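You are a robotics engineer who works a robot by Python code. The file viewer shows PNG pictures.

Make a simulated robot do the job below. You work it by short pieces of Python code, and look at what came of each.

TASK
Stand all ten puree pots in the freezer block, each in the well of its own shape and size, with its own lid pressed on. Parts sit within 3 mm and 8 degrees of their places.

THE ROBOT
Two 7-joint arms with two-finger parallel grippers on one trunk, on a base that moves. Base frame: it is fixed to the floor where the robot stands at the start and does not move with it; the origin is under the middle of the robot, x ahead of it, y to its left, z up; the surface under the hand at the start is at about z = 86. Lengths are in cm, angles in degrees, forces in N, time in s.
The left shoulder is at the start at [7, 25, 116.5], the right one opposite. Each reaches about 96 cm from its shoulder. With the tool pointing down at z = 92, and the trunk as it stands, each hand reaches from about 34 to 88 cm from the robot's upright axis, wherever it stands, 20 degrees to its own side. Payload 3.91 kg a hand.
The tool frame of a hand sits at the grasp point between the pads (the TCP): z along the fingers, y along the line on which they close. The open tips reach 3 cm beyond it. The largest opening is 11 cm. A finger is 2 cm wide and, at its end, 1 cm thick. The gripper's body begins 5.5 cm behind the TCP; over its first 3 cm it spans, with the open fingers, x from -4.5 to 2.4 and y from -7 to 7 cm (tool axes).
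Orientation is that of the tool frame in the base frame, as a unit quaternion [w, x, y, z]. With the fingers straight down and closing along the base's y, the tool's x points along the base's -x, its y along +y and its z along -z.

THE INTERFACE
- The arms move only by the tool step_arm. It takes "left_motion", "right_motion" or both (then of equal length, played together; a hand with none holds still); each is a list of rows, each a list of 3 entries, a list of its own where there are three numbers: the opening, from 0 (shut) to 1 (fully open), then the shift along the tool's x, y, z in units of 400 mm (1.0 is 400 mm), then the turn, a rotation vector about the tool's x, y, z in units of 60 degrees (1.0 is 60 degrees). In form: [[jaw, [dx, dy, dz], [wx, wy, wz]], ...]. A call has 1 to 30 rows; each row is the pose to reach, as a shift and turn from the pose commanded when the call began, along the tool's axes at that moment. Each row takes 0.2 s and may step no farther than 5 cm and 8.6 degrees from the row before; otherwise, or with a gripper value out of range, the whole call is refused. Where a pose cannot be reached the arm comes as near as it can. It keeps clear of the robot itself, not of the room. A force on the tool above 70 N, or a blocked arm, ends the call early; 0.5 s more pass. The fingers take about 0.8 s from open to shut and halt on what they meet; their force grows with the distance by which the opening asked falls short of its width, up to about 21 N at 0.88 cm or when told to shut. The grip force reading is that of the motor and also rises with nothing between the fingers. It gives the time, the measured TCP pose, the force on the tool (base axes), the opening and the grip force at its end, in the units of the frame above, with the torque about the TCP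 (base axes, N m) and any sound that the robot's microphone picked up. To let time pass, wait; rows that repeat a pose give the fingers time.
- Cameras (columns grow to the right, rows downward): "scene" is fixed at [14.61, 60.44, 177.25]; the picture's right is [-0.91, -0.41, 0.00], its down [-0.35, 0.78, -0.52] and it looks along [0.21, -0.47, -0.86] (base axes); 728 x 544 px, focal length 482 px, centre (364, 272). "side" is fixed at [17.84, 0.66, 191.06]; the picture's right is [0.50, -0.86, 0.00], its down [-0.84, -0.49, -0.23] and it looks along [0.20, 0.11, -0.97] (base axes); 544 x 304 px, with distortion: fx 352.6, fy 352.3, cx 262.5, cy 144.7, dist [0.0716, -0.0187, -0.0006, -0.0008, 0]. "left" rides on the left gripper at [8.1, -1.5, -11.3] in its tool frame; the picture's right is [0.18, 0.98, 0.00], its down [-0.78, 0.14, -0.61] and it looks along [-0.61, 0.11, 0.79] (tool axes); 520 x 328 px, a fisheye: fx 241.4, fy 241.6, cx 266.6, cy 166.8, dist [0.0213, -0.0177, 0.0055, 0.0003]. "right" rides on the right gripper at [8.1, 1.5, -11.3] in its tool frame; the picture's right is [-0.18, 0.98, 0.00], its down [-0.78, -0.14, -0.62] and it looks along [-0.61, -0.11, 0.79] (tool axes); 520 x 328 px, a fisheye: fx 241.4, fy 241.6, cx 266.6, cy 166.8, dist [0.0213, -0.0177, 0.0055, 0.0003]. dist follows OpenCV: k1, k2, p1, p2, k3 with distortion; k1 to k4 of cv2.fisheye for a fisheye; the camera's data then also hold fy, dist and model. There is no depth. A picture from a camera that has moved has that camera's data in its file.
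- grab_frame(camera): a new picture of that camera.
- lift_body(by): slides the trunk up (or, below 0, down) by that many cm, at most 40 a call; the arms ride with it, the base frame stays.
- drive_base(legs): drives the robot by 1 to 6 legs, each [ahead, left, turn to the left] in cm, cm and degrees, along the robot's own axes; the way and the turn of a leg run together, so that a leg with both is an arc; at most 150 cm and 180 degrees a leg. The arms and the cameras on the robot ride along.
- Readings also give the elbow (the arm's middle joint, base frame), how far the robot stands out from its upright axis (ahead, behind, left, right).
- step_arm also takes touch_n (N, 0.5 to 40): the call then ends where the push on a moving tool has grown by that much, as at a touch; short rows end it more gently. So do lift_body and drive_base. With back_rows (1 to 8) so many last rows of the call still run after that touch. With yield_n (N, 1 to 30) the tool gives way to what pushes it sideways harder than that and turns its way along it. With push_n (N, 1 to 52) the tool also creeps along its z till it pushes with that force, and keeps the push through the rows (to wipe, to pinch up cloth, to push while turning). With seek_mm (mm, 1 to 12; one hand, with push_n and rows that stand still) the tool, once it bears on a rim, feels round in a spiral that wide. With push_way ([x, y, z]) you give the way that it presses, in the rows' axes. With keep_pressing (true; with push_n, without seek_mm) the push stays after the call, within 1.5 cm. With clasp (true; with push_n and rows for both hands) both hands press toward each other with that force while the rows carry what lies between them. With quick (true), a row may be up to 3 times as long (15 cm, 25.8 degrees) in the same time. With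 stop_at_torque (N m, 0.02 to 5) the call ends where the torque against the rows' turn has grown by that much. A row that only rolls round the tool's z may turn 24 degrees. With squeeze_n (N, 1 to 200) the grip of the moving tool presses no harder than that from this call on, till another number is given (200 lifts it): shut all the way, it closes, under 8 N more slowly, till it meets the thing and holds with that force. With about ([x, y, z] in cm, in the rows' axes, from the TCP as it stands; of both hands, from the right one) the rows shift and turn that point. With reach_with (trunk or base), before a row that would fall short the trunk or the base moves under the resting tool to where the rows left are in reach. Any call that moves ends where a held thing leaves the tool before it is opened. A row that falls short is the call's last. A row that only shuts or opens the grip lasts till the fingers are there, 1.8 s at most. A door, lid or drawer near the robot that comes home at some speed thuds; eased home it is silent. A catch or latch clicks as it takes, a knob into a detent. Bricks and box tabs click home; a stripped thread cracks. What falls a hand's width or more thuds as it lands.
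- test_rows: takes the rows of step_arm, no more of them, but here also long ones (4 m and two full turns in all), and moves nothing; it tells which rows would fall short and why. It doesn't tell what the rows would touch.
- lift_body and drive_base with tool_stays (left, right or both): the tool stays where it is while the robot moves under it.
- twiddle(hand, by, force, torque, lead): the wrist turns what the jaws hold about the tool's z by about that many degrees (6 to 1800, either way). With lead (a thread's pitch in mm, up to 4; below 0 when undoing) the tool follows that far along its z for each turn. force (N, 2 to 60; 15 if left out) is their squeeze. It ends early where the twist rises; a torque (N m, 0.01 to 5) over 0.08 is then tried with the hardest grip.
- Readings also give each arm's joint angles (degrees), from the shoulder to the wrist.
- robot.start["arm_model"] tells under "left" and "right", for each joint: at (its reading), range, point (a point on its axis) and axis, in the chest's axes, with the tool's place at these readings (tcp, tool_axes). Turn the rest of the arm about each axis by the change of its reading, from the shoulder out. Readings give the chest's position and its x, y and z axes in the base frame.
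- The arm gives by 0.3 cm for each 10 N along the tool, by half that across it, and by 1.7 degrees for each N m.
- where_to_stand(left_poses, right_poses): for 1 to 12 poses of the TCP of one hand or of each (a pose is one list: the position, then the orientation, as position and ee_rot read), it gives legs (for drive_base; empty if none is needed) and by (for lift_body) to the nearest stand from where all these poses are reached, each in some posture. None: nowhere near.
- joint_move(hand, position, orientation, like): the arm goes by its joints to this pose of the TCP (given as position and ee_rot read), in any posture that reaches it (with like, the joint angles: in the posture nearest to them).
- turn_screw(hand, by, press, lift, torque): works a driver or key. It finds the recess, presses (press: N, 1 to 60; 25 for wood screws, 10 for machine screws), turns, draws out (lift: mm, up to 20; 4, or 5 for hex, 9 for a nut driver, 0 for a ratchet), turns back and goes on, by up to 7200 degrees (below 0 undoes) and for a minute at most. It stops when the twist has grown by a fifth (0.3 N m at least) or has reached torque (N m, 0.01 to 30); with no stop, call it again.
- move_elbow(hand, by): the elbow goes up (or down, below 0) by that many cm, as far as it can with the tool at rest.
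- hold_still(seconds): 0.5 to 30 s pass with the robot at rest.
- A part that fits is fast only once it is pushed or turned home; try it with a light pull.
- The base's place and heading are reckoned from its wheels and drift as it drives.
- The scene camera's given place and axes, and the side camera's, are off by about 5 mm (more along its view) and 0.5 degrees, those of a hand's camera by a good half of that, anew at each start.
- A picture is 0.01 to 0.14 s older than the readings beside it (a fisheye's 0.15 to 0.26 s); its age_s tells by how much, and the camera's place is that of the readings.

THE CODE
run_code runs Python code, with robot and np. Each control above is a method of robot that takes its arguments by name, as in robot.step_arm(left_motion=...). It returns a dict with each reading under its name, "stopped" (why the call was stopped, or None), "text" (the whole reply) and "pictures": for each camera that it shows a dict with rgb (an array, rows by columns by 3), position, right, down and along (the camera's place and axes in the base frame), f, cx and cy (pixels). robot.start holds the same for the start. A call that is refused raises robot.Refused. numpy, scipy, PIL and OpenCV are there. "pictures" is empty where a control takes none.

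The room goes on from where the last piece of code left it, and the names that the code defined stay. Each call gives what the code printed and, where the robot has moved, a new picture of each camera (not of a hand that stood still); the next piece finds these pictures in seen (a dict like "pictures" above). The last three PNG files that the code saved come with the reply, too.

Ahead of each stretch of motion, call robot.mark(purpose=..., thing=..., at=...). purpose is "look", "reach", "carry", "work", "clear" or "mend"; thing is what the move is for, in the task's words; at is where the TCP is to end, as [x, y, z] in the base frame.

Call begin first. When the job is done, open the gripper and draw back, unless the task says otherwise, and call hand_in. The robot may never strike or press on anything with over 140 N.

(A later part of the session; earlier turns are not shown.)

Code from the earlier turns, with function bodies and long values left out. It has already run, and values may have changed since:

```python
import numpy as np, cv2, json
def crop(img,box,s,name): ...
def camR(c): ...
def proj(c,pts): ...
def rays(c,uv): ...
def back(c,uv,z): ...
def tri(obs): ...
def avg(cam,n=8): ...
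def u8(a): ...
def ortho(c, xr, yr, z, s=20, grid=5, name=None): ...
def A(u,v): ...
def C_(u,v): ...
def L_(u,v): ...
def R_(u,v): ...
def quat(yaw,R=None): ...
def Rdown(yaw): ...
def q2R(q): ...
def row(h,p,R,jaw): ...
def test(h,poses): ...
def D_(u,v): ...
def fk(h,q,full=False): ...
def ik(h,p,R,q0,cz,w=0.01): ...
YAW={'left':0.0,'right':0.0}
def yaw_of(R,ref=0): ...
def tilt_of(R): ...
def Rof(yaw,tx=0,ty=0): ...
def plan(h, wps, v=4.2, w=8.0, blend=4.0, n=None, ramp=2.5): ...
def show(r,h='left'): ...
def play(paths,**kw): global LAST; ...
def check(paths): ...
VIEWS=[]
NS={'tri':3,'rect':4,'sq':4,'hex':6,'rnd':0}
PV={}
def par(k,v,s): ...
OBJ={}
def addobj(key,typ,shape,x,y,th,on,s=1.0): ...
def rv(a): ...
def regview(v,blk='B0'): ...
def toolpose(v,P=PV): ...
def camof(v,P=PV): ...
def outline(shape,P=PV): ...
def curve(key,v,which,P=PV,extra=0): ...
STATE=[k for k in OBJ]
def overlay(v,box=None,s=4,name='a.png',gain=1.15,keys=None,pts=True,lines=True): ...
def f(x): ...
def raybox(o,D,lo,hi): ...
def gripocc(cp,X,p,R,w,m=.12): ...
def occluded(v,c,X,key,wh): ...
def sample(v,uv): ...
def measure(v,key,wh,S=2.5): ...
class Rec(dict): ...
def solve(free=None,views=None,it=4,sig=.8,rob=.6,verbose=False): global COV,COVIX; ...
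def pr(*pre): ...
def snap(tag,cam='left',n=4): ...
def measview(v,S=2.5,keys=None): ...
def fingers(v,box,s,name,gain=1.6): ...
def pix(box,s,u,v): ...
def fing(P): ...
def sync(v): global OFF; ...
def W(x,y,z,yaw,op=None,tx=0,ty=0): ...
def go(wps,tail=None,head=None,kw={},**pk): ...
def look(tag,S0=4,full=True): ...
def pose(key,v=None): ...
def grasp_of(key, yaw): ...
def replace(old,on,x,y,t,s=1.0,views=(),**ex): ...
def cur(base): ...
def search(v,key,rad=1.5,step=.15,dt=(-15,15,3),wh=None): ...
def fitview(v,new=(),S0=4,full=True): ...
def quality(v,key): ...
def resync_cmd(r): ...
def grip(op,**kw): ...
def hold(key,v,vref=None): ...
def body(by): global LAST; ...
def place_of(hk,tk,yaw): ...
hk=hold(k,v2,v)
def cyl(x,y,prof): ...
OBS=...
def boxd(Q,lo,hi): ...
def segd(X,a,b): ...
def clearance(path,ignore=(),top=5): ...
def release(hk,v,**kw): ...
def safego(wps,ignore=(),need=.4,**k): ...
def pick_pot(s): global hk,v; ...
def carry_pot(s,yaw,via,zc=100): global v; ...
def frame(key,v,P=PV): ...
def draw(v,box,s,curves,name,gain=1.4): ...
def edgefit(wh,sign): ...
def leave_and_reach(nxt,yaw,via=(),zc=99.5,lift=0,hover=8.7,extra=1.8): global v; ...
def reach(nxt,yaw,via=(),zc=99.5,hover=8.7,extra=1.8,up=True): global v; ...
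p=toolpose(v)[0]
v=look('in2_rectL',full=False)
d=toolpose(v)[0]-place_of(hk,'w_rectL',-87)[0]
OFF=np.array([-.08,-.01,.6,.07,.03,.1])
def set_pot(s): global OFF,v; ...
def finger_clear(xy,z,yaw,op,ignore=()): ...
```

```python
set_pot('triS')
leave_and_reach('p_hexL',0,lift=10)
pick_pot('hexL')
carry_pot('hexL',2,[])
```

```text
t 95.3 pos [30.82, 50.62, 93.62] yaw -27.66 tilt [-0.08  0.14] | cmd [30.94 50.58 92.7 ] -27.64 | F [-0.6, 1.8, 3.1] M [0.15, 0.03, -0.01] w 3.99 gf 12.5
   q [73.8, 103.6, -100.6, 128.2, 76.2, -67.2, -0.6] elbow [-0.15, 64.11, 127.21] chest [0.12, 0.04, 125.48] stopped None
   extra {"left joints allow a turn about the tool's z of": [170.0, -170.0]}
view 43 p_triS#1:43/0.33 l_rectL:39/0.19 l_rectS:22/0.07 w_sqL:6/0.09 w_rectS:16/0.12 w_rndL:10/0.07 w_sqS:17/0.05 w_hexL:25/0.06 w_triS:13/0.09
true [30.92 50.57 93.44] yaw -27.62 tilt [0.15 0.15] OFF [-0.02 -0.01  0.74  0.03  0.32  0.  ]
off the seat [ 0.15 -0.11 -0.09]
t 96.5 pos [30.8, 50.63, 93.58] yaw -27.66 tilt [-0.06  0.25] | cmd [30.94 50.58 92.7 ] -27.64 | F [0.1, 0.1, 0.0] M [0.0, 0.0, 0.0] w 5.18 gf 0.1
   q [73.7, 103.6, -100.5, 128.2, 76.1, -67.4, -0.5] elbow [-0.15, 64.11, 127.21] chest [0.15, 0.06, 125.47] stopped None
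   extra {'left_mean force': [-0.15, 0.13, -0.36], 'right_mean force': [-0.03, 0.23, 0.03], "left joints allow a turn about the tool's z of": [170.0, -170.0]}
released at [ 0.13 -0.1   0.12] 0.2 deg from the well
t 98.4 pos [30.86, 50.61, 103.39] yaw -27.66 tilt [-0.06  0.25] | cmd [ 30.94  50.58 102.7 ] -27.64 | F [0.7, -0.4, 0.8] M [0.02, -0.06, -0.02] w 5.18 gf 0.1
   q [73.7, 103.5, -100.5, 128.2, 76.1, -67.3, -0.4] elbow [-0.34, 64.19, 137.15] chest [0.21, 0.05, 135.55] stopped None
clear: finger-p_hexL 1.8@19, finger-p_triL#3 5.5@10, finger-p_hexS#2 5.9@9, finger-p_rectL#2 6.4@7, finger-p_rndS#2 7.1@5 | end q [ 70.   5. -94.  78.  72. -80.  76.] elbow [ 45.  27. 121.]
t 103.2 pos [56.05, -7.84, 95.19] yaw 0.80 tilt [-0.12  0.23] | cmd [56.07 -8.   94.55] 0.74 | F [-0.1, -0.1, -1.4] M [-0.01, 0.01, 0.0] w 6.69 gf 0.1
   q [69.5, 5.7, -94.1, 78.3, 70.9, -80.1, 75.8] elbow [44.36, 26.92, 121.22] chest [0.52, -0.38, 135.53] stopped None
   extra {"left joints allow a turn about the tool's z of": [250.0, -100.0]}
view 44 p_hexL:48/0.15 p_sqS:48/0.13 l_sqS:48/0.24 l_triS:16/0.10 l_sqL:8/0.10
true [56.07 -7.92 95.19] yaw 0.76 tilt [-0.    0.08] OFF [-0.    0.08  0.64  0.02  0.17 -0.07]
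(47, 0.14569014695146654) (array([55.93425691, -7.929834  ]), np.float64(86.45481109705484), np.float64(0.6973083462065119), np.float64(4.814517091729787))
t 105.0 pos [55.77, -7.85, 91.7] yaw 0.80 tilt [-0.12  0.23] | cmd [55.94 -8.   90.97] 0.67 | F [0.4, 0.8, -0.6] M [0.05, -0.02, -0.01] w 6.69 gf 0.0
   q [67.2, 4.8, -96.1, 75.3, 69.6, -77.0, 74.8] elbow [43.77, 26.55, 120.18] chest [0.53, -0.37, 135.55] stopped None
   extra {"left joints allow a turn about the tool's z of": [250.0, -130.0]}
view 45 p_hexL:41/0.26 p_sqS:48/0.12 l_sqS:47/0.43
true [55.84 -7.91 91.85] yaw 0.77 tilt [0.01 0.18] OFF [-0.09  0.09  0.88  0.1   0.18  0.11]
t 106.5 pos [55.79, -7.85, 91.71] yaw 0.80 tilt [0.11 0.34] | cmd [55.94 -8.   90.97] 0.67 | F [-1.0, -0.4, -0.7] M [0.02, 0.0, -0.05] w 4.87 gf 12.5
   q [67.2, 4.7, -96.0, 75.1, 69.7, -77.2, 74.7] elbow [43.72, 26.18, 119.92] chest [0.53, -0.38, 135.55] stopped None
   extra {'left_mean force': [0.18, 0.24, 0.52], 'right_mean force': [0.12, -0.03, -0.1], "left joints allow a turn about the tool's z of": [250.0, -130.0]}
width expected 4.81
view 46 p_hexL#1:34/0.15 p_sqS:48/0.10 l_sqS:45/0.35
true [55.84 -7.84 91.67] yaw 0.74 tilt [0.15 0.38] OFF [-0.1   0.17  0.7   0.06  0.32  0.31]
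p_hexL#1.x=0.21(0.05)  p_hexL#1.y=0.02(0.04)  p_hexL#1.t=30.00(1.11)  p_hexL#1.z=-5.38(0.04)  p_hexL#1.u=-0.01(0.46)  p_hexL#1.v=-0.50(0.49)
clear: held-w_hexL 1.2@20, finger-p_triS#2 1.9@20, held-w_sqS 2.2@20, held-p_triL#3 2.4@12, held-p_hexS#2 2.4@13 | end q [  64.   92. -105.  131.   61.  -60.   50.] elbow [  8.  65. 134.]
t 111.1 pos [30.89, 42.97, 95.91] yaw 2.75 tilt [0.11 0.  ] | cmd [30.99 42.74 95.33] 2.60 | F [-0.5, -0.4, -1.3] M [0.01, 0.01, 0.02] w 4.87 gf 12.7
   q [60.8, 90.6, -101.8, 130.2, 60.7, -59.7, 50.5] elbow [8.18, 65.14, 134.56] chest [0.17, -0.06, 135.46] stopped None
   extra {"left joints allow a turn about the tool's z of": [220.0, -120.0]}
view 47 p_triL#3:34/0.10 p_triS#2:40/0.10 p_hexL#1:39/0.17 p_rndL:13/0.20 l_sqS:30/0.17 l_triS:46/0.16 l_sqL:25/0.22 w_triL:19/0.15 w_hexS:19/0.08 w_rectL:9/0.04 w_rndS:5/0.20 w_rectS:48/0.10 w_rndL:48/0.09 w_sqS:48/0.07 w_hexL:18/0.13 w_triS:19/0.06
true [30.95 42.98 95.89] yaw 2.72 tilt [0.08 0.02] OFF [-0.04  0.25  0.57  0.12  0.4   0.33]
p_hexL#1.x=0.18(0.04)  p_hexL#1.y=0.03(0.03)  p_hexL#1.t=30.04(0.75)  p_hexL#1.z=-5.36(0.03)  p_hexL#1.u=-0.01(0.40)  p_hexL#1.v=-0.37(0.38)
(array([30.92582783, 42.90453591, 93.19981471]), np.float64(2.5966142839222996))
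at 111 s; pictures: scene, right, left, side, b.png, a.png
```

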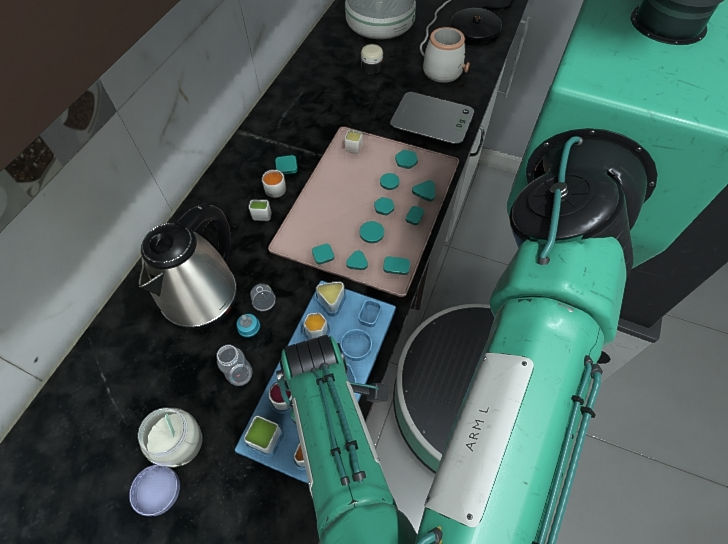

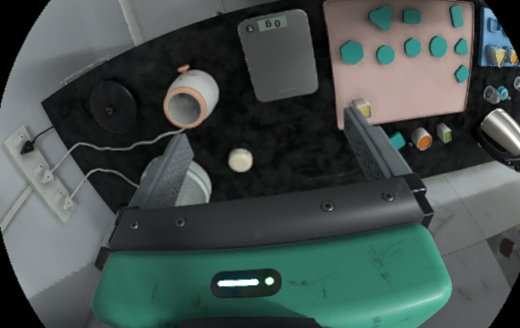

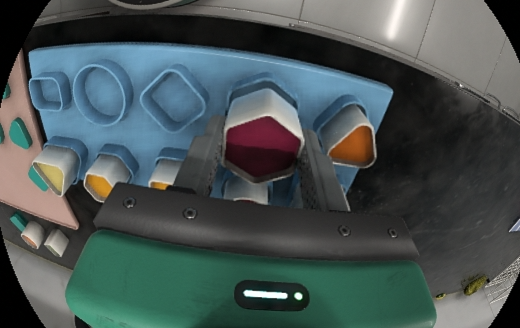

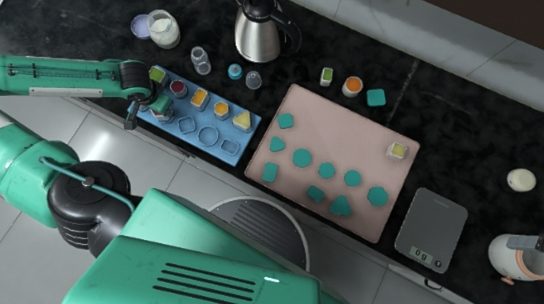

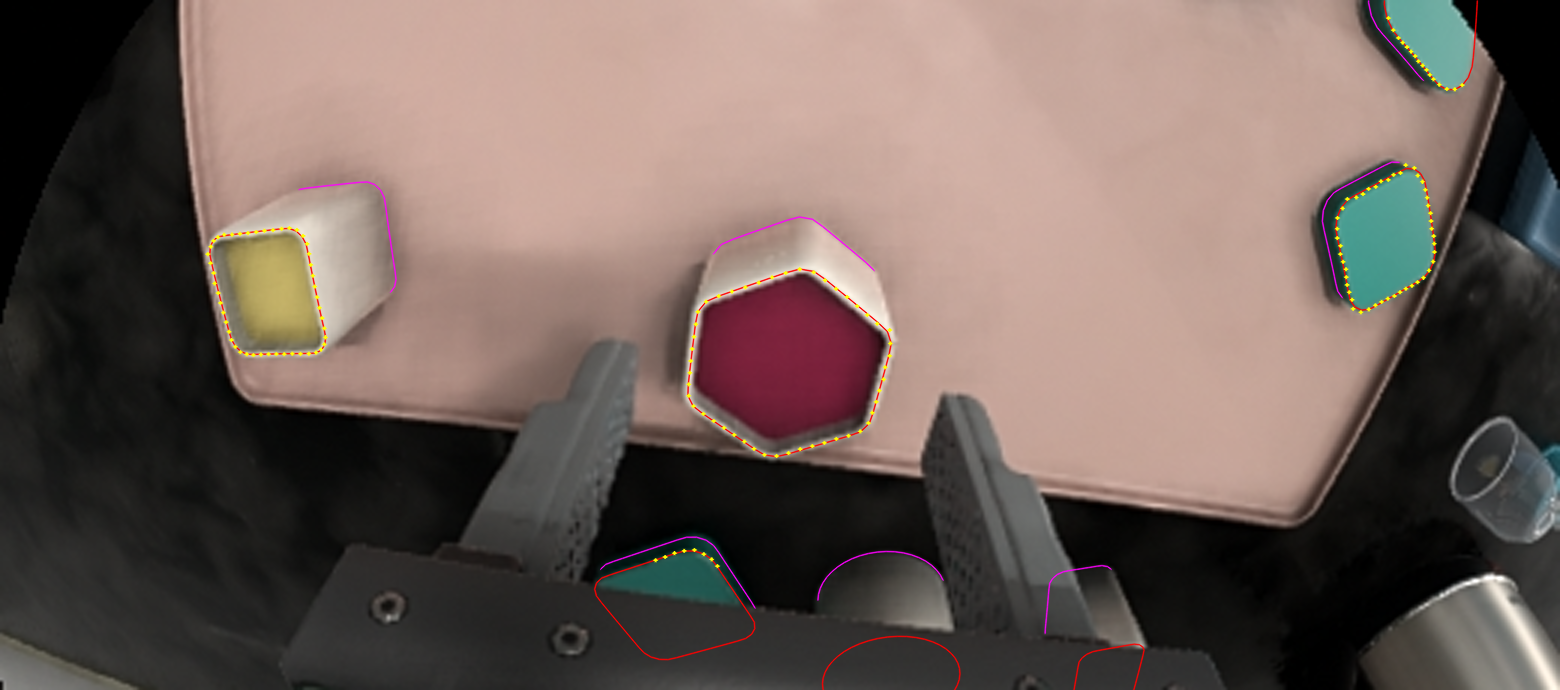

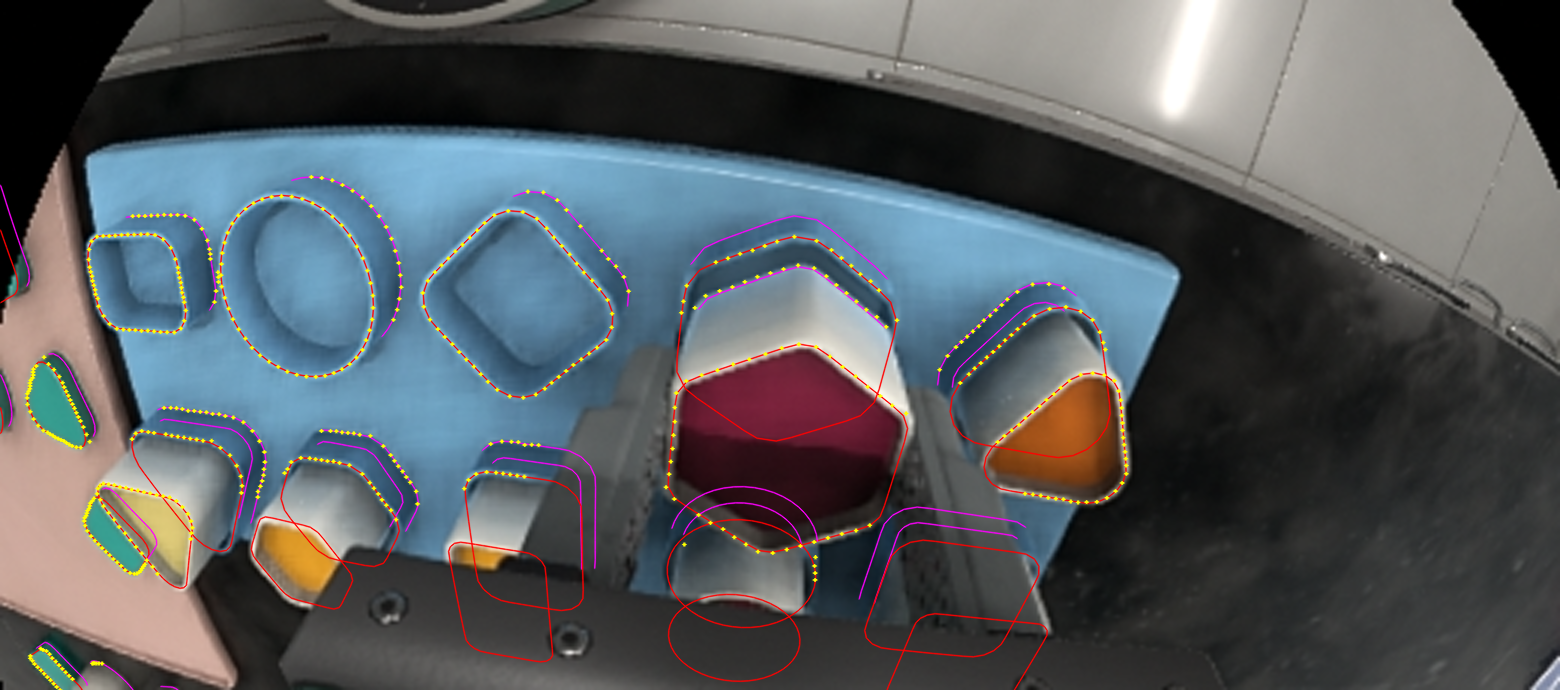

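```python
p,yaw=place_of(hk,'w_hexL',2); print(finger_clear(p[:2],p[2],yaw,6.1,['w_hexL']))
set_pot('hexL')
leave_and_reach('p_sqS',6)
pick_pot('sqS')
p,yaw=place_of(hk,'w_sqS',-42); print(finger_clear(p[:2],p[2],yaw,5.1,['w_sqS']))
carry_pot('sqS',-42,[])
```

```text
[(0.76, 'p_triS#2'), (0.87, 'w_sqS')]
t 113.4 pos [30.92, 42.91, 93.35] yaw 2.75 tilt [-0.11 -0.23] | cmd [30.97 42.66 92.62] 2.48 | F [1.0, 4.8, 0.3] M [0.15, 0.0, -0.03] w 4.87 gf 12.4
   q [58.4, 88.1, -103.0, 127.9, 57.6, -56.9, 52.7] elbow [9.78, 64.81, 133.63] chest [0.29, 0.08, 135.53] stopped None
   extra {"left joints allow a turn about the tool's z of": [220.0, -120.0]}
view 48 p_triL#3:32/0.11 p_triS#2:40/0.09 p_hexL#1:37/0.12 p_rndL:11/0.20 l_sqS:16/0.16 l_triS:27/0.21 l_sqL:14/0.18 w_triL:17/0.24 w_hexS:8/0.05 w_rectL:7/0.08 w_rndS:5/0.10 w_rectS:44/0.08 w_rndL:47/0.07 w_sqS:43/0.10 w_hexL:16/0.18 w_triS:17/0.04
true [30.94 42.89 93.38] yaw 2.73 tilt [-0.22 -0.23] OFF [-0.03  0.23  0.77  0.25  0.17  0.1 ]
off the seat [ 0.04 -0.01 -0.04]
t 114.4 pos [30.82, 42.73, 93.43] yaw 2.86 tilt [ 0.12 -0.11] | cmd [30.97 42.66 92.62] 2.48 | F [0.1, 0.0, 0.0] M [-0.01, 0.01, -0.05] w 6.11 gf 0.0
   q [58.4, 88.0, -102.9, 127.9, 57.8, -57.1, 52.6] elbow [9.61, 64.91, 133.49] chest [0.21, 0.02, 135.53] stopped None
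   extra {'left_mean force': [-0.23, 0.66, 0.03], 'right_mean force': [0.07, -0.16, 0.14], "left joints allow a turn about the tool's z of": [220.0, -120.0]}
released at [ 0.06 -0.03  0.17] 0.1 deg from the well
clear: finger-p_hexL#2 0.6@2, finger-p_triS#2 1.2@2, finger-p_sqS 1.7@21, finger-w_hexL 2.8@2, finger-p_triL#3 3.9@10 | end q [ 67. -16. -91.  54.  68. -81.  78.] elbow [ 42.  12. 120.]
t 119.7 pos [55.55, -22.27, 95.21] yaw 5.96 tilt [-0.21 -0.36] | cmd [ 55.73 -22.55  94.57] 6.22 | F [-0.3, 0.2, 0.6] M [-0.03, 0.02, 0.02] w 5.74 gf 0.0
   q [66.8, -16.2, -91.1, 53.5, 68.3, -80.8, 77.6] elbow [42.19, 12.07, 120.45] chest [0.46, -0.4, 135.59] stopped None
   extra {"left joints allow a turn about the tool's z of": [250.0, -100.0]}
view 49 p_sqS:48/0.12 l_sqS:29/0.18 l_rndL:19/0.28 l_hexS:31/0.41 l_rndS:19/0.28
true [ 55.63 -22.46  94.96] yaw 6.02 tilt [-0.23 -0.4 ] OFF [-0.1   0.08  0.4  -0.2   0.17 -0.07]
(39, 0.11799463752771683) (array([ 55.68916717, -22.30587567]), np.float64(86.43627012217068), np.float64(6.3375236011555955), np.float64(3.787109184323516))
t 121.5 pos [55.78, -22.33, 91.53] yaw 6.54 tilt [-0.12  0.11] | cmd [ 55.79 -22.39  91.19] 6.54 | F [0.5, -0.4, -0.1] M [0.0, -0.01, 0.0] w 5.74 gf 0.1
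   q [63.9, -17.7, -91.7, 48.2, 67.1, -78.3, 75.2] elbow [40.8, 11.05, 119.04] chest [0.46, -0.4, 135.59] stopped None
   extra {"left joints allow a turn about the tool's z of": [240.0, -100.0]}
view 50 p_sqS:36/0.18 l_sqS:10/0.14 l_hexS:23/0.21 l_rndS:20/0.36
true [ 55.77 -22.23  91.73] yaw 6.60 tilt [-0.07  0.15] OFF [-0.01  0.16  0.54  0.06  0.1   0.09]
t 122.8 pos [55.78, -22.47, 91.68] yaw 6.54 tilt [-0.25  0.33] | cmd [ 55.79 -22.39  91.19] 6.54 | F [0.6, -0.4, 0.0] M [-0.04, -0.03, 0.0] w 3.8 gf 12.6
   q [63.9, -17.5, -91.6, 48.6, 67.0, -78.2, 75.3] elbow [40.54, 11.18, 118.99] chest [0.46, -0.4, 135.59] stopped None
   extra {'left_mean force': [-0.08, 0.18, 0.1], 'right_mean force': [0.13, -0.18, -0.17], "left joints allow a turn about the tool's z of": [240.0, -100.0]}
width expected 3.79
view 51 p_sqS#1:31/0.50 l_sqS:5/0.14 l_hexS:21/0.23 l_rndS:20/0.38
true [ 55.77 -22.37  91.63] yaw 6.54 tilt [-0.31  0.24] OFF [-0.01  0.02  0.44 -0.   -0.15  0.17]
p_sqS#1.x=0.09(0.06)  p_sqS#1.y=0.03(0.04)  p_sqS#1.t=1.30(1.33)  p_sqS#1.z=-5.28(0.04)  p_sqS#1.u=-0.02(0.49)  p_sqS#1.v=-0.72(0.64)
[(1.53, 'p_hexL#2'), (1.55, 'w_hexL')]
clear: held-w_sqS 1.2@21, held-w_rndL 2.3@21, finger-p_hexL#2 2.3@21, held-w_hexL 2.4@21, held-p_triL#3 2.5@15 | end q [  65.   81. -106.  136.   56.  -66.   19.] elbow [ 14.  64. 131.]
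t 128.2 pos [31.38, 35.54, 96.21] yaw -43.79 tilt [0.15 0.06] | cmd [31.37 35.57 95.47] -43.75 | F [-0.4, 0.2, -0.8] M [0.01, 0.01, 0.01] w 3.8 gf 13.0
   q [65.1, 80.8, -106.2, 134.9, 55.9, -65.7, 18.6] elbow [14.23, 64.38, 131.46] chest [0.26, -0.08, 135.51] stopped None
   extra {"left joints allow a turn about the tool's z of": [190.0, -150.0]}
view 52 p_triS#2:39/0.09 p_hexL#2:48/0.13 p_sqL#2:48/0.13 p_sqS#1:27/0.42 p_rndS#2:48/0.12 w_hexS:5/0.14 w_rndS:22/0.10 w_sqL:23/0.17 w_rectS:10/0.05 w_rndL:20/0.07 w_sqS:20/0.10 w_hexL:16/0.24 w_triS:11/0.08
true [31.51 35.61 96.17] yaw -43.83 tilt [0.28 0.03] OFF [ 0.14  0.04  0.7  -0.08  0.13  0.2 ]
p_sqS#1.x=0.07(0.05)  p_sqS#1.y=0.02(0.04)  p_sqS#1.t=0.64(0.88)  p_sqS#1.z=-5.26(0.04)  p_sqS#1.u=-0.08(0.46)  p_sqS#1.v=-0.64(0.43)
(array([31.37868559, 35.5831877 , 93.07306397]), np.float64(-43.091101729407484))
at 128 s; pictures: scene, left, side, b.png, a.png
```

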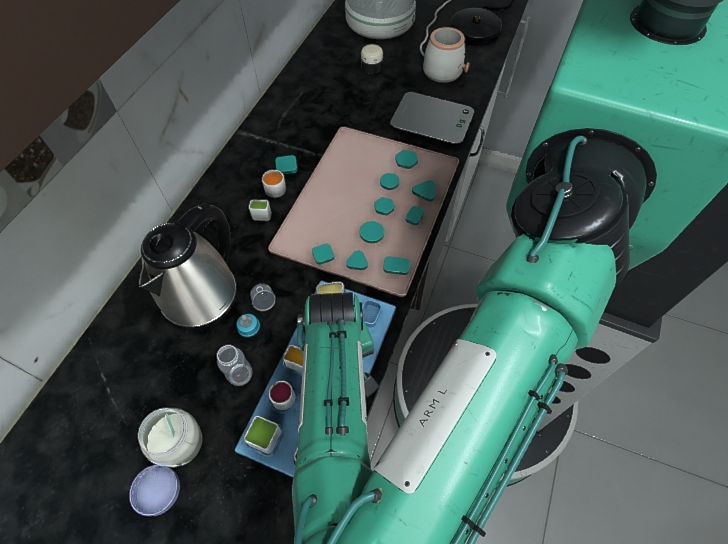

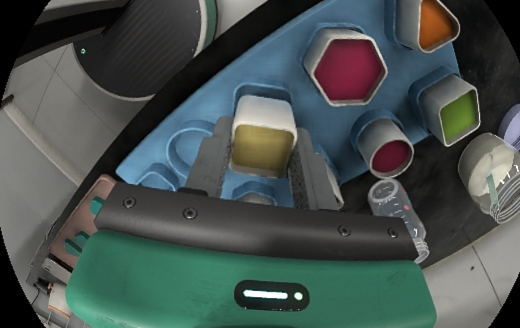

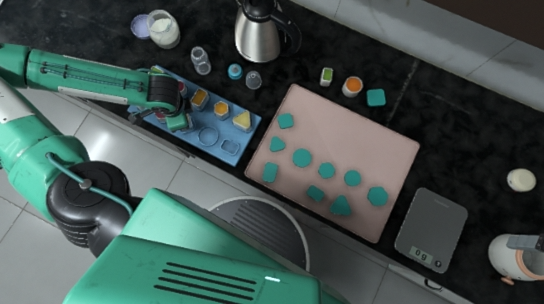

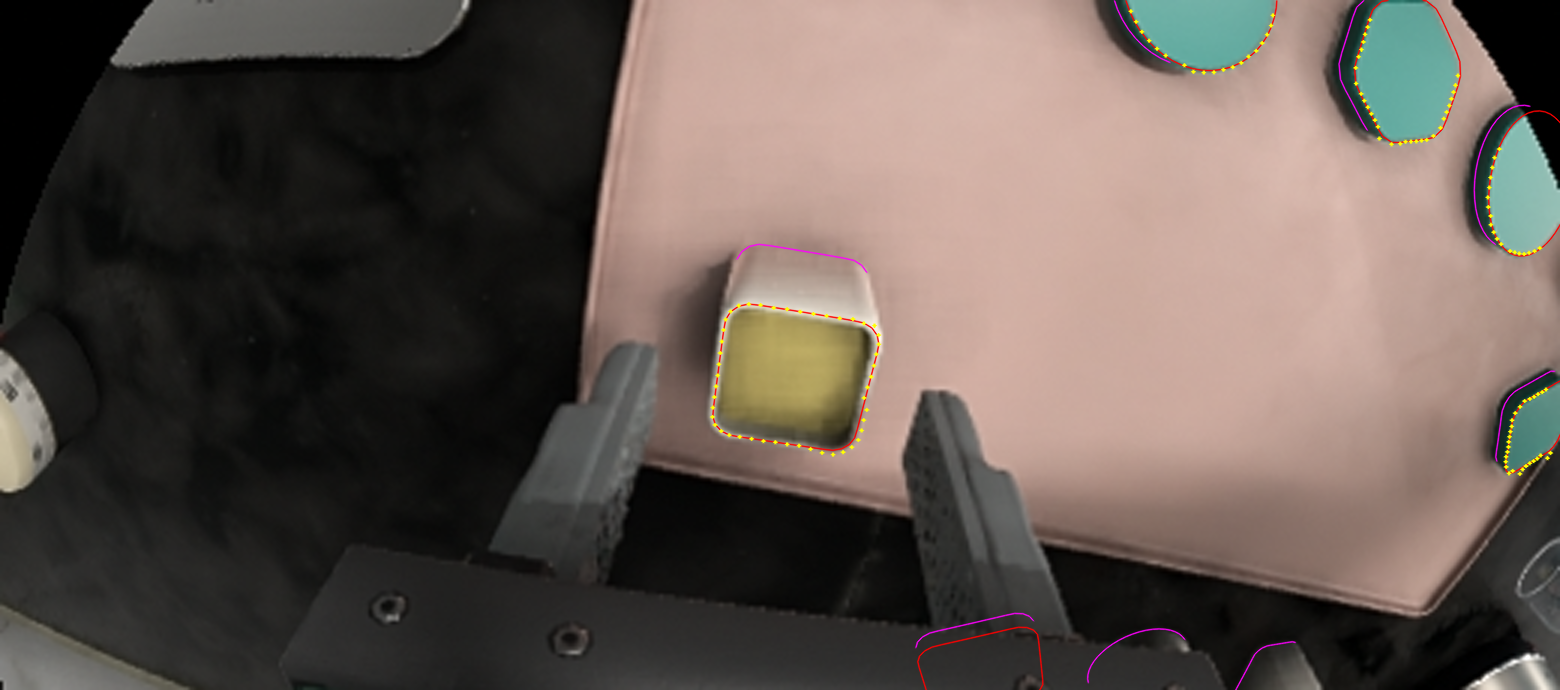

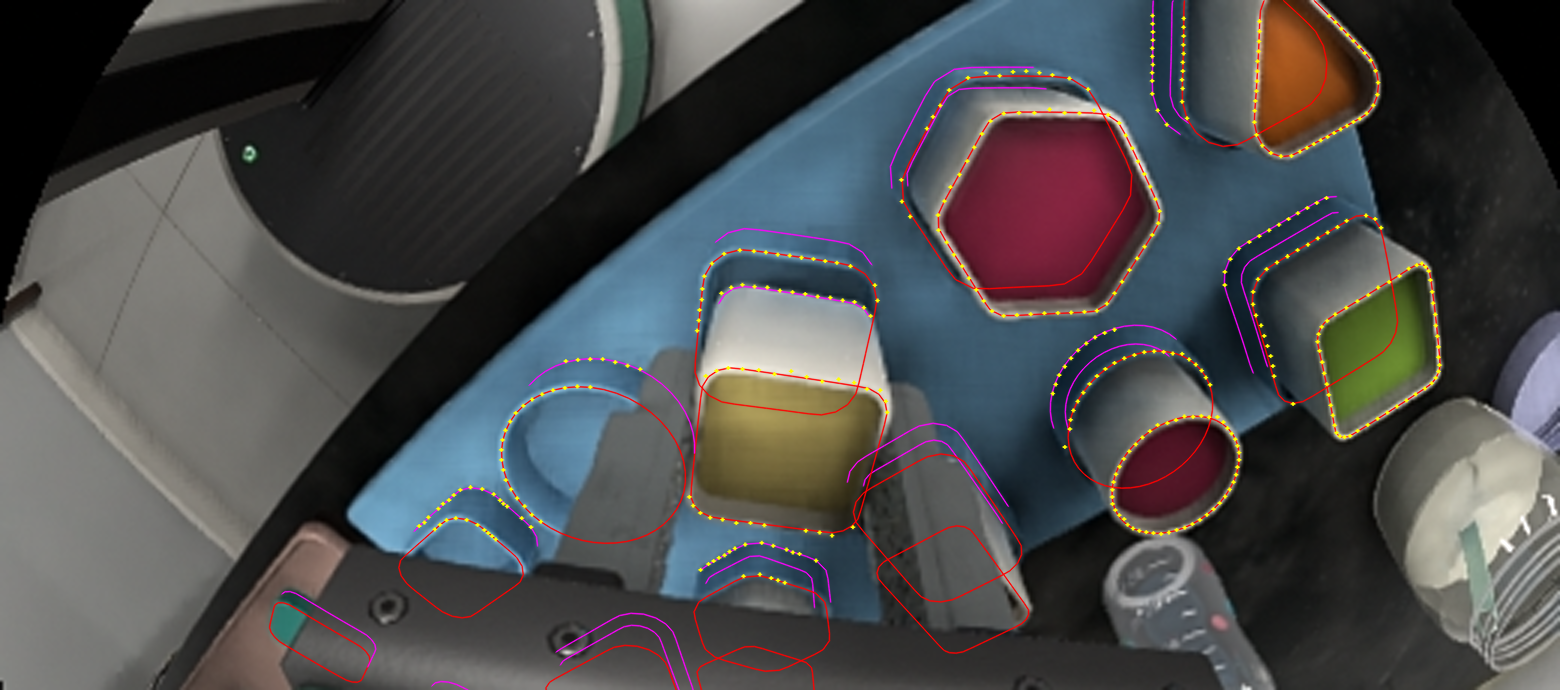

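```python
hold0=hold
def hold(key,v,vref=None):
    k=hold0(key,v,vref)
    if NS[OBJ[k]['shape'][:-1]]: par(k+'.t',round(PV[k+'.t']/30)*30,.4)
    return k
par(hk+'.t',0,.4); fitview(v,full=False)
set_pot('sqS')
leave_and_reach('p_rndL',-42)
pick_pot('rndL')
p,yaw=place_of(hk,'w_rndL',-42); print(finger_clear(p[:2],p[2],yaw,6.4,['w_rndL']))
carry_pot('rndL',-42,[])
```

```text
view 52 p_triS#2:40/0.08 p_hexL#2:48/0.11 p_sqL#2:48/0.12 p_sqS#1:24/0.41 p_rndS#2:48/0.10 w_hexS:5/0.15 w_rndS:22/0.12 w_sqL:23/0.18 w_rectS:10/0.06 w_rndL:20/0.07 w_sqS:20/0.14 w_hexL:16/0.24 w_triS:11/0.09
true [31.51 35.61 96.17] yaw -43.83 tilt [0.28 0.03] OFF [ 0.14  0.05  0.7  -0.08  0.13  0.2 ]
t 130.5 pos [31.3, 35.47, 93.2] yaw -42.56 tilt [-0.07  0.15] | cmd [31.27 35.54 92.36] -42.41 | F [0.4, -0.1, -1.2] M [0.02, -0.03, -0.02] w 3.8 gf 12.5
   q [61.9, 78.5, -107.2, 132.0, 52.6, -62.6, 21.2] elbow [15.41, 63.99, 130.5] chest [0.27, -0.06, 135.5] stopped stopped in row 8 (left hand): the force on the tool changed by as much as was asked; the commanded pose now lies on the row's line, as far along as the tool got
   extra {"left joints allow a turn about the tool's z of": [200.0, -150.0], 'stopped in row 8 (left hand)': "the force on the tool changed by as much as was asked; the commanded pose now lies on the row's line, as far along as the tool got"}
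view 53 p_triS#2:48/0.07 p_hexL#2:45/0.14 p_sqL#2:48/0.11 p_sqS#1:24/0.32 p_rndS#2:48/0.16 w_rndS:20/0.10 w_sqL:24/0.06 w_rndL:15/0.09 w_sqS:14/0.08 w_hexL:8/0.10 w_triS:12/0.10
true [31.35 35.51 93.22] yaw -42.66 tilt [0.06 0.13] OFF [ 0.09 -0.03  0.86 -0.26  0.2   0.32]
off the seat [-0.03 -0.1  -0.07]
t 131.9 pos [31.17, 35.54, 93.15] yaw -42.09 tilt [-0.07  0.15] | cmd [31.27 35.54 92.36] -42.41 | F [0.0, 0.2, -0.9] M [-0.01, 0.02, 0.0] w 5.03 gf 0.1
   q [61.7, 78.5, -107.2, 131.9, 52.4, -62.6, 21.7] elbow [15.41, 63.99, 130.5] chest [0.26, -0.08, 135.51] stopped None
   extra {'left_mean force': [0.1, 0.09, -0.09], 'right_mean force': [0.15, 0.14, -0.08], "left joints allow a turn about the tool's z of": [200.0, -150.0]}
released at [-0.04 -0.09  0.13] -0.2 deg from the well
clear: finger-p_sqS#2 0.6@2, finger-p_rndL 1.8@17, finger-p_hexL#2 1.9@2, finger-w_sqS 2.8@2, finger-p_rectL#2 3.3@2 | end q [ 72.   5. -93.  59.  77. -77.  14.] elbow [ 45.  27. 123.]
t 135.8 pos [67.42, -1.89, 94.56] yaw -42.09 tilt [-0.08 -0.21] | cmd [67.45 -1.97 93.83] -41.74 | F [-0.5, 0.7, -0.3] M [0.02, 0.0, -0.01] w 6.88 gf 0.1
   q [71.1, 5.3, -92.2, 58.6, 75.4, -76.5, 13.4] elbow [44.66, 26.54, 122.78] chest [0.57, -0.27, 135.58] stopped None
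   extra {"left joints allow a turn about the tool's z of": [180.0, -160.0]}
view 54 p_rectS:48/0.10 p_rndL:48/0.12 l_sqL:22/0.19
true [67.4  -1.91 94.5 ] yaw -42.04 tilt [-0.08 -0.33] OFF [-0.04  0.06  0.67 -0.29  0.11 -0.01]
(46, 0.12128775320854099) (array([67.53880123, -2.00495254]), np.float64(85.98271847155287), -42, np.float64(5.109546753250655))
t 138.1 pos [67.48, -2.02, 91.34] yaw -41.47 tilt [ 0.03 -0.25] | cmd [67.58 -2.07 90.47] -41.45 | F [0.4, -0.1, 0.0] M [-0.01, -0.04, -0.01] w 6.88 gf 0.0
   q [69.2, 3.6, -94.0, 54.4, 75.4, -73.6, 12.1] elbow [44.25, 25.53, 121.54] chest [0.58, -0.28, 135.57] stopped None
   extra {"left joints allow a turn about the tool's z of": [180.0, -160.0]}
view 55 p_rectS:47/0.12 p_rndL:46/0.18 l_sqL:9/0.23
true [67.37 -2.11 91.06] yaw -41.49 tilt [ 0.07 -0.22] OFF [-0.21 -0.04  0.59 -0.04  0.18 -0.23]
t 139.5 pos [67.49, -2.06, 91.34] yaw -41.58 tilt [0.25 0.03] | cmd [67.58 -2.07 90.47] -41.45 | F [-0.2, 0.7, 1.1] M [0.05, -0.03, 0.0] w 5.15 gf 12.5
   q [69.2, 3.4, -93.9, 54.0, 75.5, -73.9, 11.9] elbow [44.37, 25.33, 121.33] chest [0.57, -0.28, 135.57] stopped None
   extra {'left_mean force': [0.1, 0.03, 0.35], 'right_mean force': [0.28, 0.19, 0.03], "left joints allow a turn about the tool's z of": [180.0, -160.0]}
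width expected 5.11
view 56 p_rectS:48/0.14 p_rndL#1:43/0.19 l_sqL:10/0.35
true [67.43 -2.05 91.15] yaw -41.50 tilt [ 0.24 -0.03] OFF [-0.16  0.02  0.69 -0.05  0.35 -0.04]
p_rndL#1.x=0.03(0.04)  p_rndL#1.y=-0.01(0.03)  p_rndL#1.t=45.71(10.41)  p_rndL#1.z=-5.08(0.04)  p_rndL#1.u=-0.09(0.41)  p_rndL#1.v=-0.93(0.45)
[(1.67, 'w_rectS'), (1.85, 'w_sqS')]
clear: held-w_rndL 1.3@17, held-w_sqS 2.3@17, finger-p_sqS#2 2.3@17, held-p_sqS#2 2.4@17, held-w_rectS 2.5@17 | end q [  63.   69. -105.  137.   53.  -72.   34.] elbow [ 22.  62. 127.]
t 144.0 pos [31.82, 28.2, 95.67] yaw -41.84 tilt [-0.07  0.15] | cmd [31.92 28.17 95.  ] -41.95 | F [0.2, -1.2, -0.7] M [0.01, -0.02, -0.04] w 5.15 gf 12.5
   q [63.1, 68.3, -104.9, 136.3, 52.8, -71.4, 33.8] elbow [21.53, 61.5, 127.65] chest [0.36, 0.0, 135.67] stopped None
   extra {"left joints allow a turn about the tool's z of": [220.0, -140.0]}
view 57 p_rectL#2:48/0.10 p_hexL#2:38/0.11 p_sqL#2:23/0.12 p_sqS#2:47/0.06 p_rndL#1:41/0.19 p_rndS#2:48/0.11 w_rectL:16/0.13 w_rndS:20/0.21 w_sqL:21/0.12 w_rectS:6/0.06 w_rndL:21/0.14 w_sqS:12/0.24 w_hexL:11/0.11
true [31.91 28.22 95.71] yaw -41.90 tilt [-0.05  0.22] OFF [-0.02  0.05  0.71  0.05  0.3   0.18]
p_rndL#1.x=0.04(0.04)  p_rndL#1.y=-0.01(0.03)  p_rndL#1.t=44.12(3.30)  p_rndL#1.z=-5.11(0.03)  p_rndL#1.u=-0.13(0.34)  p_rndL#1.v=0.14(0.33)
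(array([31.75388355, 28.18868857, 92.93012023]), -42)
at 144 s; pictures: scene, left, side, b.png, a.png
```

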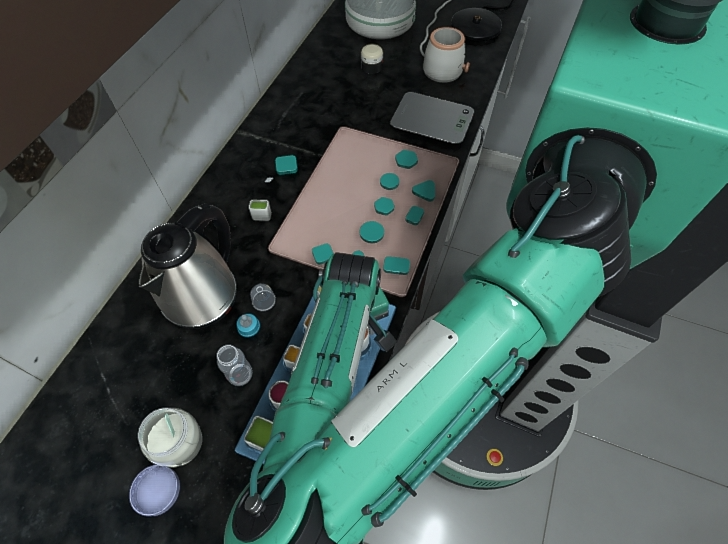

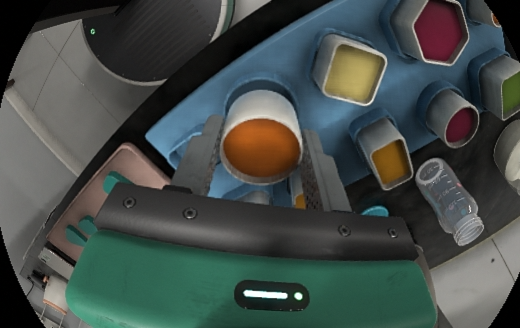

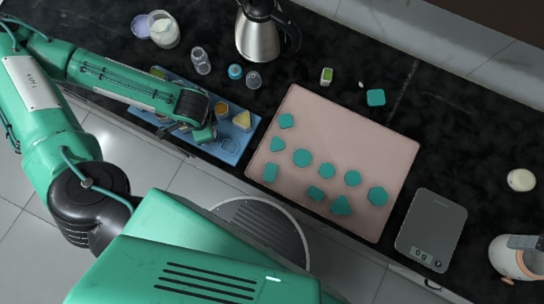

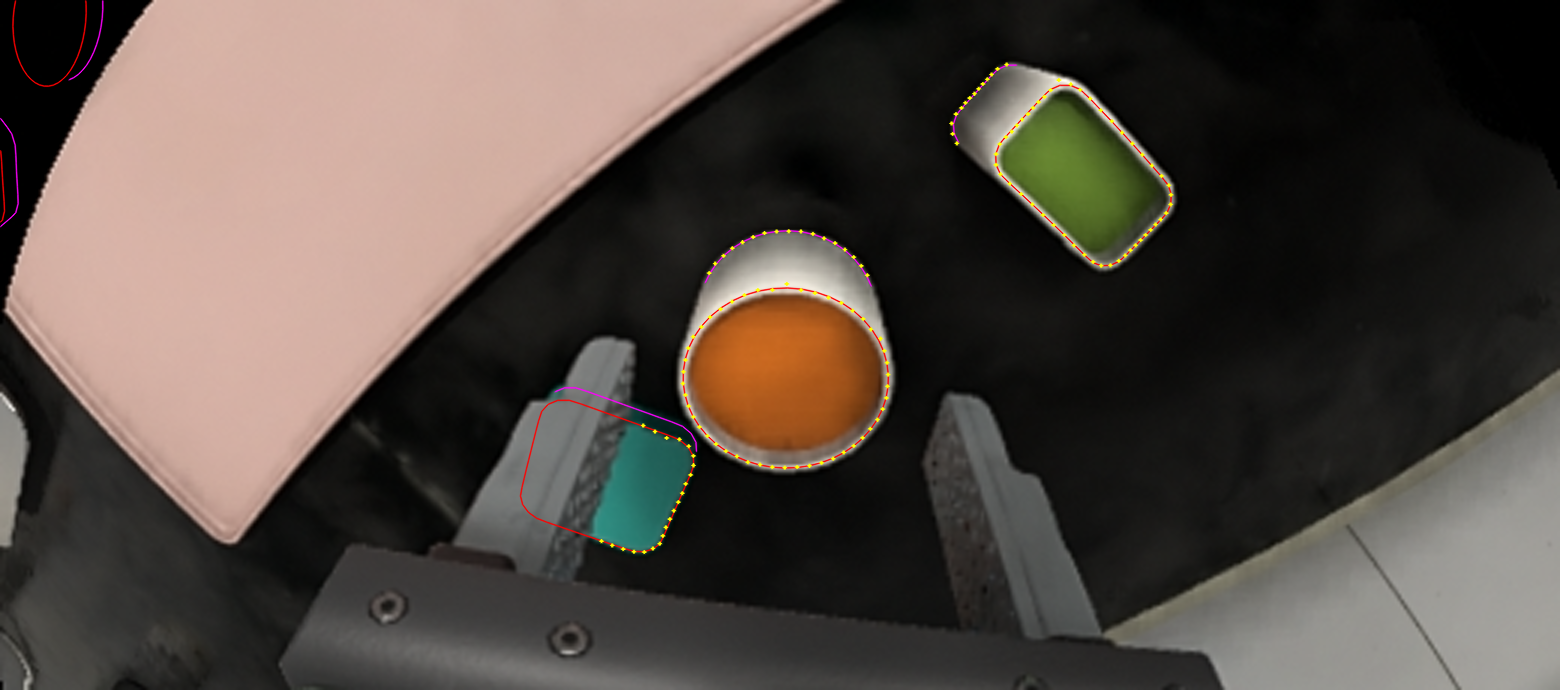

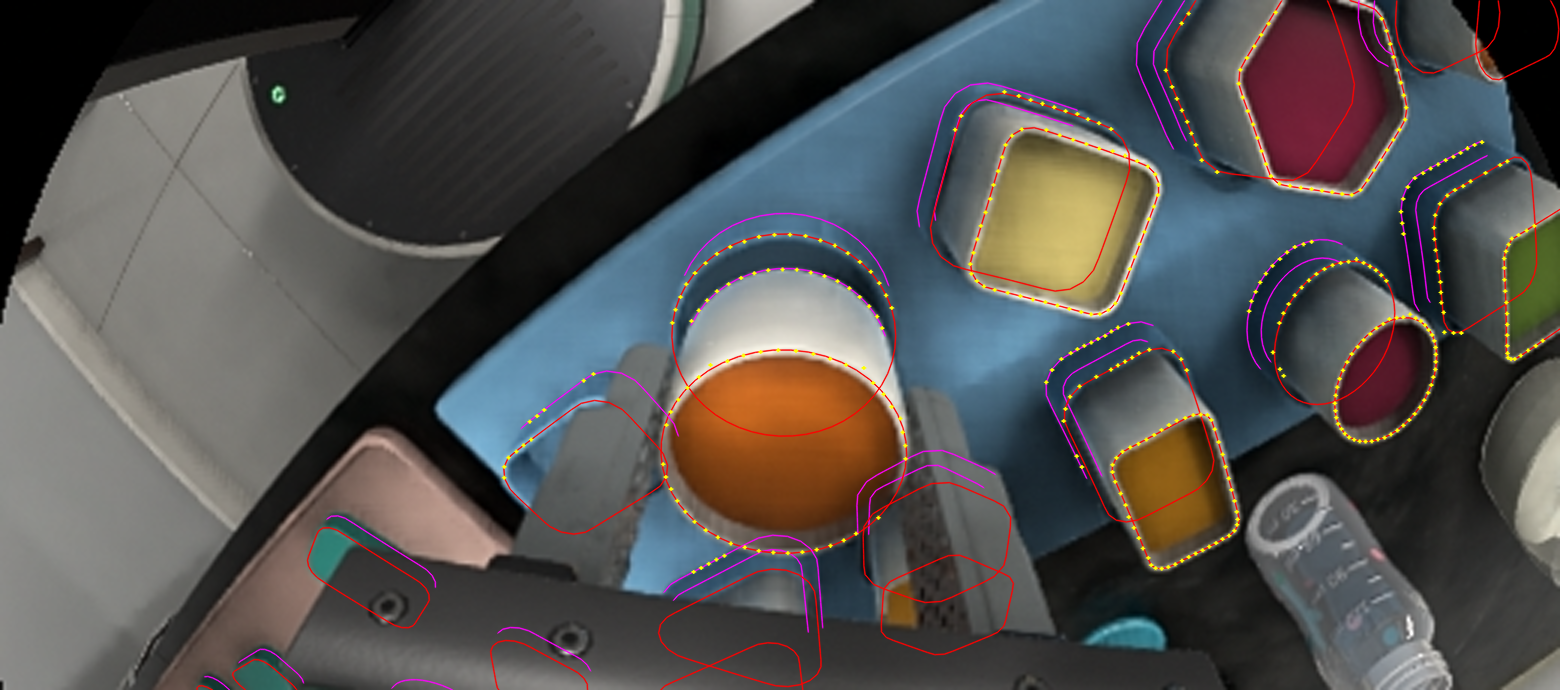

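```python
set_pot('rndL')
leave_and_reach('p_rectS',-69)
pick_pot('rectS')
p,yaw=place_of(hk,'w_rectS',2); print(finger_clear(p[:2],p[2],yaw,5.5,['w_rectS']))
carry_pot('rectS',2,[])
```

```text
t 145.9 pos [31.73, 28.07, 93.23] yaw -41.94 tilt [ 0.02 -0.25] | cmd [31.77 28.14 92.2 ] -42.01 | F [-0.9, 2.4, 5.0] M [0.15, 0.0, -0.01] w 5.15 gf 12.4
   q [60.2, 67.0, -105.8, 134.0, 48.9, -69.2, 34.7] elbow [21.73, 60.73, 126.45] chest [0.32, 0.0, 135.68] stopped None
   extra {"left joints allow a turn about the tool's z of": [220.0, -140.0]}
view 58 p_rectL#2:43/0.15 p_hexL#2:36/0.09 p_sqS#2:47/0.10 p_rndL#1:43/0.29 p_rndS#2:48/0.14 w_rectL:18/0.14 w_rndS:21/0.08 w_sqL:18/0.07 w_rectS:5/0.21 w_rndL:18/0.19 w_sqS:13/0.31 w_hexL:12/0.14
true [31.73 28.17 93.17] yaw -41.85 tilt [-0.11 -0.3 ] OFF [-0.03  0.03  0.97  0.16  0.19 -0.12]
off the seat [-0.01 -0.01  0.08]
t 147.0 pos [31.76, 28.04, 93.23] yaw -41.94 tilt [-0.04 -0.11] | cmd [31.77 28.14 92.2 ] -42.01 | F [-0.7, -0.3, 0.1] M [0.01, 0.01, 0.01] w 6.34 gf 0.1
   q [60.2, 67.0, -105.7, 134.0, 49.1, -69.3, 34.6] elbow [21.73, 60.73, 126.45] chest [0.37, -0.01, 135.67] stopped None
   extra {'left_mean force': [-0.12, -0.02, -0.08], 'right_mean force': [-0.07, 0.11, 0.11], "left joints allow a turn about the tool's z of": [220.0, -140.0]}
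released at [ 0.01 -0.02  0.27] 0.0 deg from the well
clear: finger-p_rndL#2 0.6@2, finger-p_rectS 1.8@15, finger-p_sqS#2 2.3@2, finger-w_rndL 2.3@2, finger-p_hexS#2 3.3@2 | end q [ 73.  17. -95.  70.  78. -75. -14.] elbow [ 45.  35. 124.]
t 151.1 pos [66.41, 6.47, 94.83] yaw -69.06 tilt [-0.25  0.04] | cmd [66.5   6.39 94.  ] -69.06 | F [-0.1, 0.3, -0.9] M [0.03, -0.04, 0.03] w 6.03 gf 0.1
   q [72.6, 17.0, -94.7, 69.7, 77.5, -74.9, -14.1] elbow [44.09, 34.73, 123.79] chest [0.45, -0.2, 135.6] stopped None
   extra {"left joints allow a turn about the tool's z of": [150.0, -190.0]}
view 59 p_rectS:47/0.10 l_rndL:19/0.26 l_hexS:48/0.15 l_rndS:45/0.18 l_hexL:30/0.15 l_triL:19/0.26
true [66.53  6.34 94.76] yaw -69.12 tilt [-0.3   0.05] OFF [ 0.03 -0.05  0.76 -0.06 -0.01  0.23]
(46, 0.09818623938412442) (array([66.48116795,  6.44560986]), np.float64(85.99948478608577), np.float64(-68.99366890037965), np.float64(4.226570195820237))
t 153.1 pos [66.28, 6.66, 91.2] yaw -68.97 tilt [ 0.03 -0.16] | cmd [66.45  6.5  90.38] -68.94 | F [-0.3, -0.2, -0.3] M [0.01, -0.02, -0.01] w 6.03 gf 0.1
   q [69.7, 15.8, -95.3, 66.4, 75.6, -72.4, -15.2] elbow [43.42, 34.07, 121.95] chest [0.45, -0.2, 135.61] stopped None
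   extra {"left joints allow a turn about the tool's z of": [150.0, -190.0]}
view 60 p_rectS:48/0.12 l_sqS:6/0.54 l_hexS:23/0.23 l_rndS:46/0.15 l_hexL:27/0.24
true [66.33  6.64 91.15] yaw -69.03 tilt [ 0.05 -0.15] OFF [-0.12  0.14  0.77 -0.09  0.05  0.07]
t 154.8 pos [66.29, 6.71, 91.22] yaw -69.06 tilt [-0.06 -0.09] | cmd [66.45  6.5  90.38] -68.94 | F [0.0, 1.2, -0.5] M [0.04, 0.01, 0.0] w 4.26 gf 12.6
   q [69.7, 15.9, -95.2, 66.4, 75.6, -72.4, -15.4] elbow [43.33, 33.92, 121.85] chest [0.45, -0.2, 135.61] stopped None
   extra {'left_mean force': [-0.03, 0.15, 0.17], 'right_mean force': [-0.1, -0.12, -0.2], "left joints allow a turn about the tool's z of": [150.0, -190.0]}
width expected 4.23
view 61 p_rectS#1:36/0.26 l_sqS:6/0.29 l_hexS:24/0.19 l_rndS:47/0.15 l_hexL:27/0.23
true [66.37  6.64 91.18] yaw -69.10 tilt [-0.1  -0.12] OFF [-0.09  0.14  0.8  -0.17 -0.11  0.11]
p_rectS#1.x=0.22(0.04)  p_rectS#1.y=0.03(0.03)  p_rectS#1.t=90.01(0.37)  p_rectS#1.z=-5.15(0.04)  p_rectS#1.u=-0.03(0.44)  p_rectS#1.v=-0.29(0.48)
[(0.56, 'p_rndL#2'), (0.8, 'w_rndL')]
clear: held-w_rectS 1.2@15, finger-p_rndL#2 1.8@15, held-w_rndL 2.4@15, held-p_rndL#2 2.5@14, held-p_triL#3 2.7@11 | end q [ 57.  56. -97. 137.  51. -81.  89.] elbow [ 28.  57. 122.]
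t 158.8 pos [32.1, 20.5, 95.68] yaw 2.64 tilt [0.23 0.01] | cmd [31.99 20.59 94.97] 2.79 | F [-1.1, -0.3, -0.8] M [-0.01, 0.02, 0.0] w 4.26 gf 12.2
   q [58.3, 54.8, -99.2, 136.0, 51.3, -80.2, 88.8] elbow [27.78, 56.51, 122.5] chest [0.37, -0.08, 135.76] stopped None
   extra {"left joints allow a turn about the tool's z of": [280.0, -90.0]}
view 62 p_triS#2:47/0.08 p_rectS#1:31/0.39 p_hexL#2:48/0.11 p_sqL#2:45/0.11 p_sqS#2:48/0.11 p_rndL#2:40/0.09 p_rndS#2:12/0.12 l_triS:36/0.15 l_rndL:46/0.16 l_hexS:47/0.12 l_rndS:32/0.12 l_rectL:46/0.17 l_rectS:30/0.17 w_triL:12/0.26 w_rectL:12/0.12 w_rndS:11/0.08 w_sqL:15/0.19 w_rectS:19/0.28 w_rndL:20/0.15 w_sqS:12/0.45 w_hexL:11/0.15 w_triS:10/0.18
true [32.06 20.56 95.79] yaw 2.61 tilt [0.18 0.03] OFF [ 0.08 -0.03  0.82 -0.18  0.07  0.14]
p_rectS#1.x=0.23(0.04)  p_rectS#1.y=0.04(0.03)  p_rectS#1.t=90.01(0.35)  p_rectS#1.z=-5.15(0.03)  p_rectS#1.u=-0.00(0.42)  p_rectS#1.v=-0.14(0.38)
(array([31.89817522, 20.7117318 , 92.97812561]), np.float64(2.6638323180434327))
at 159 s; pictures: scene, left, side, b.png, a.png
```

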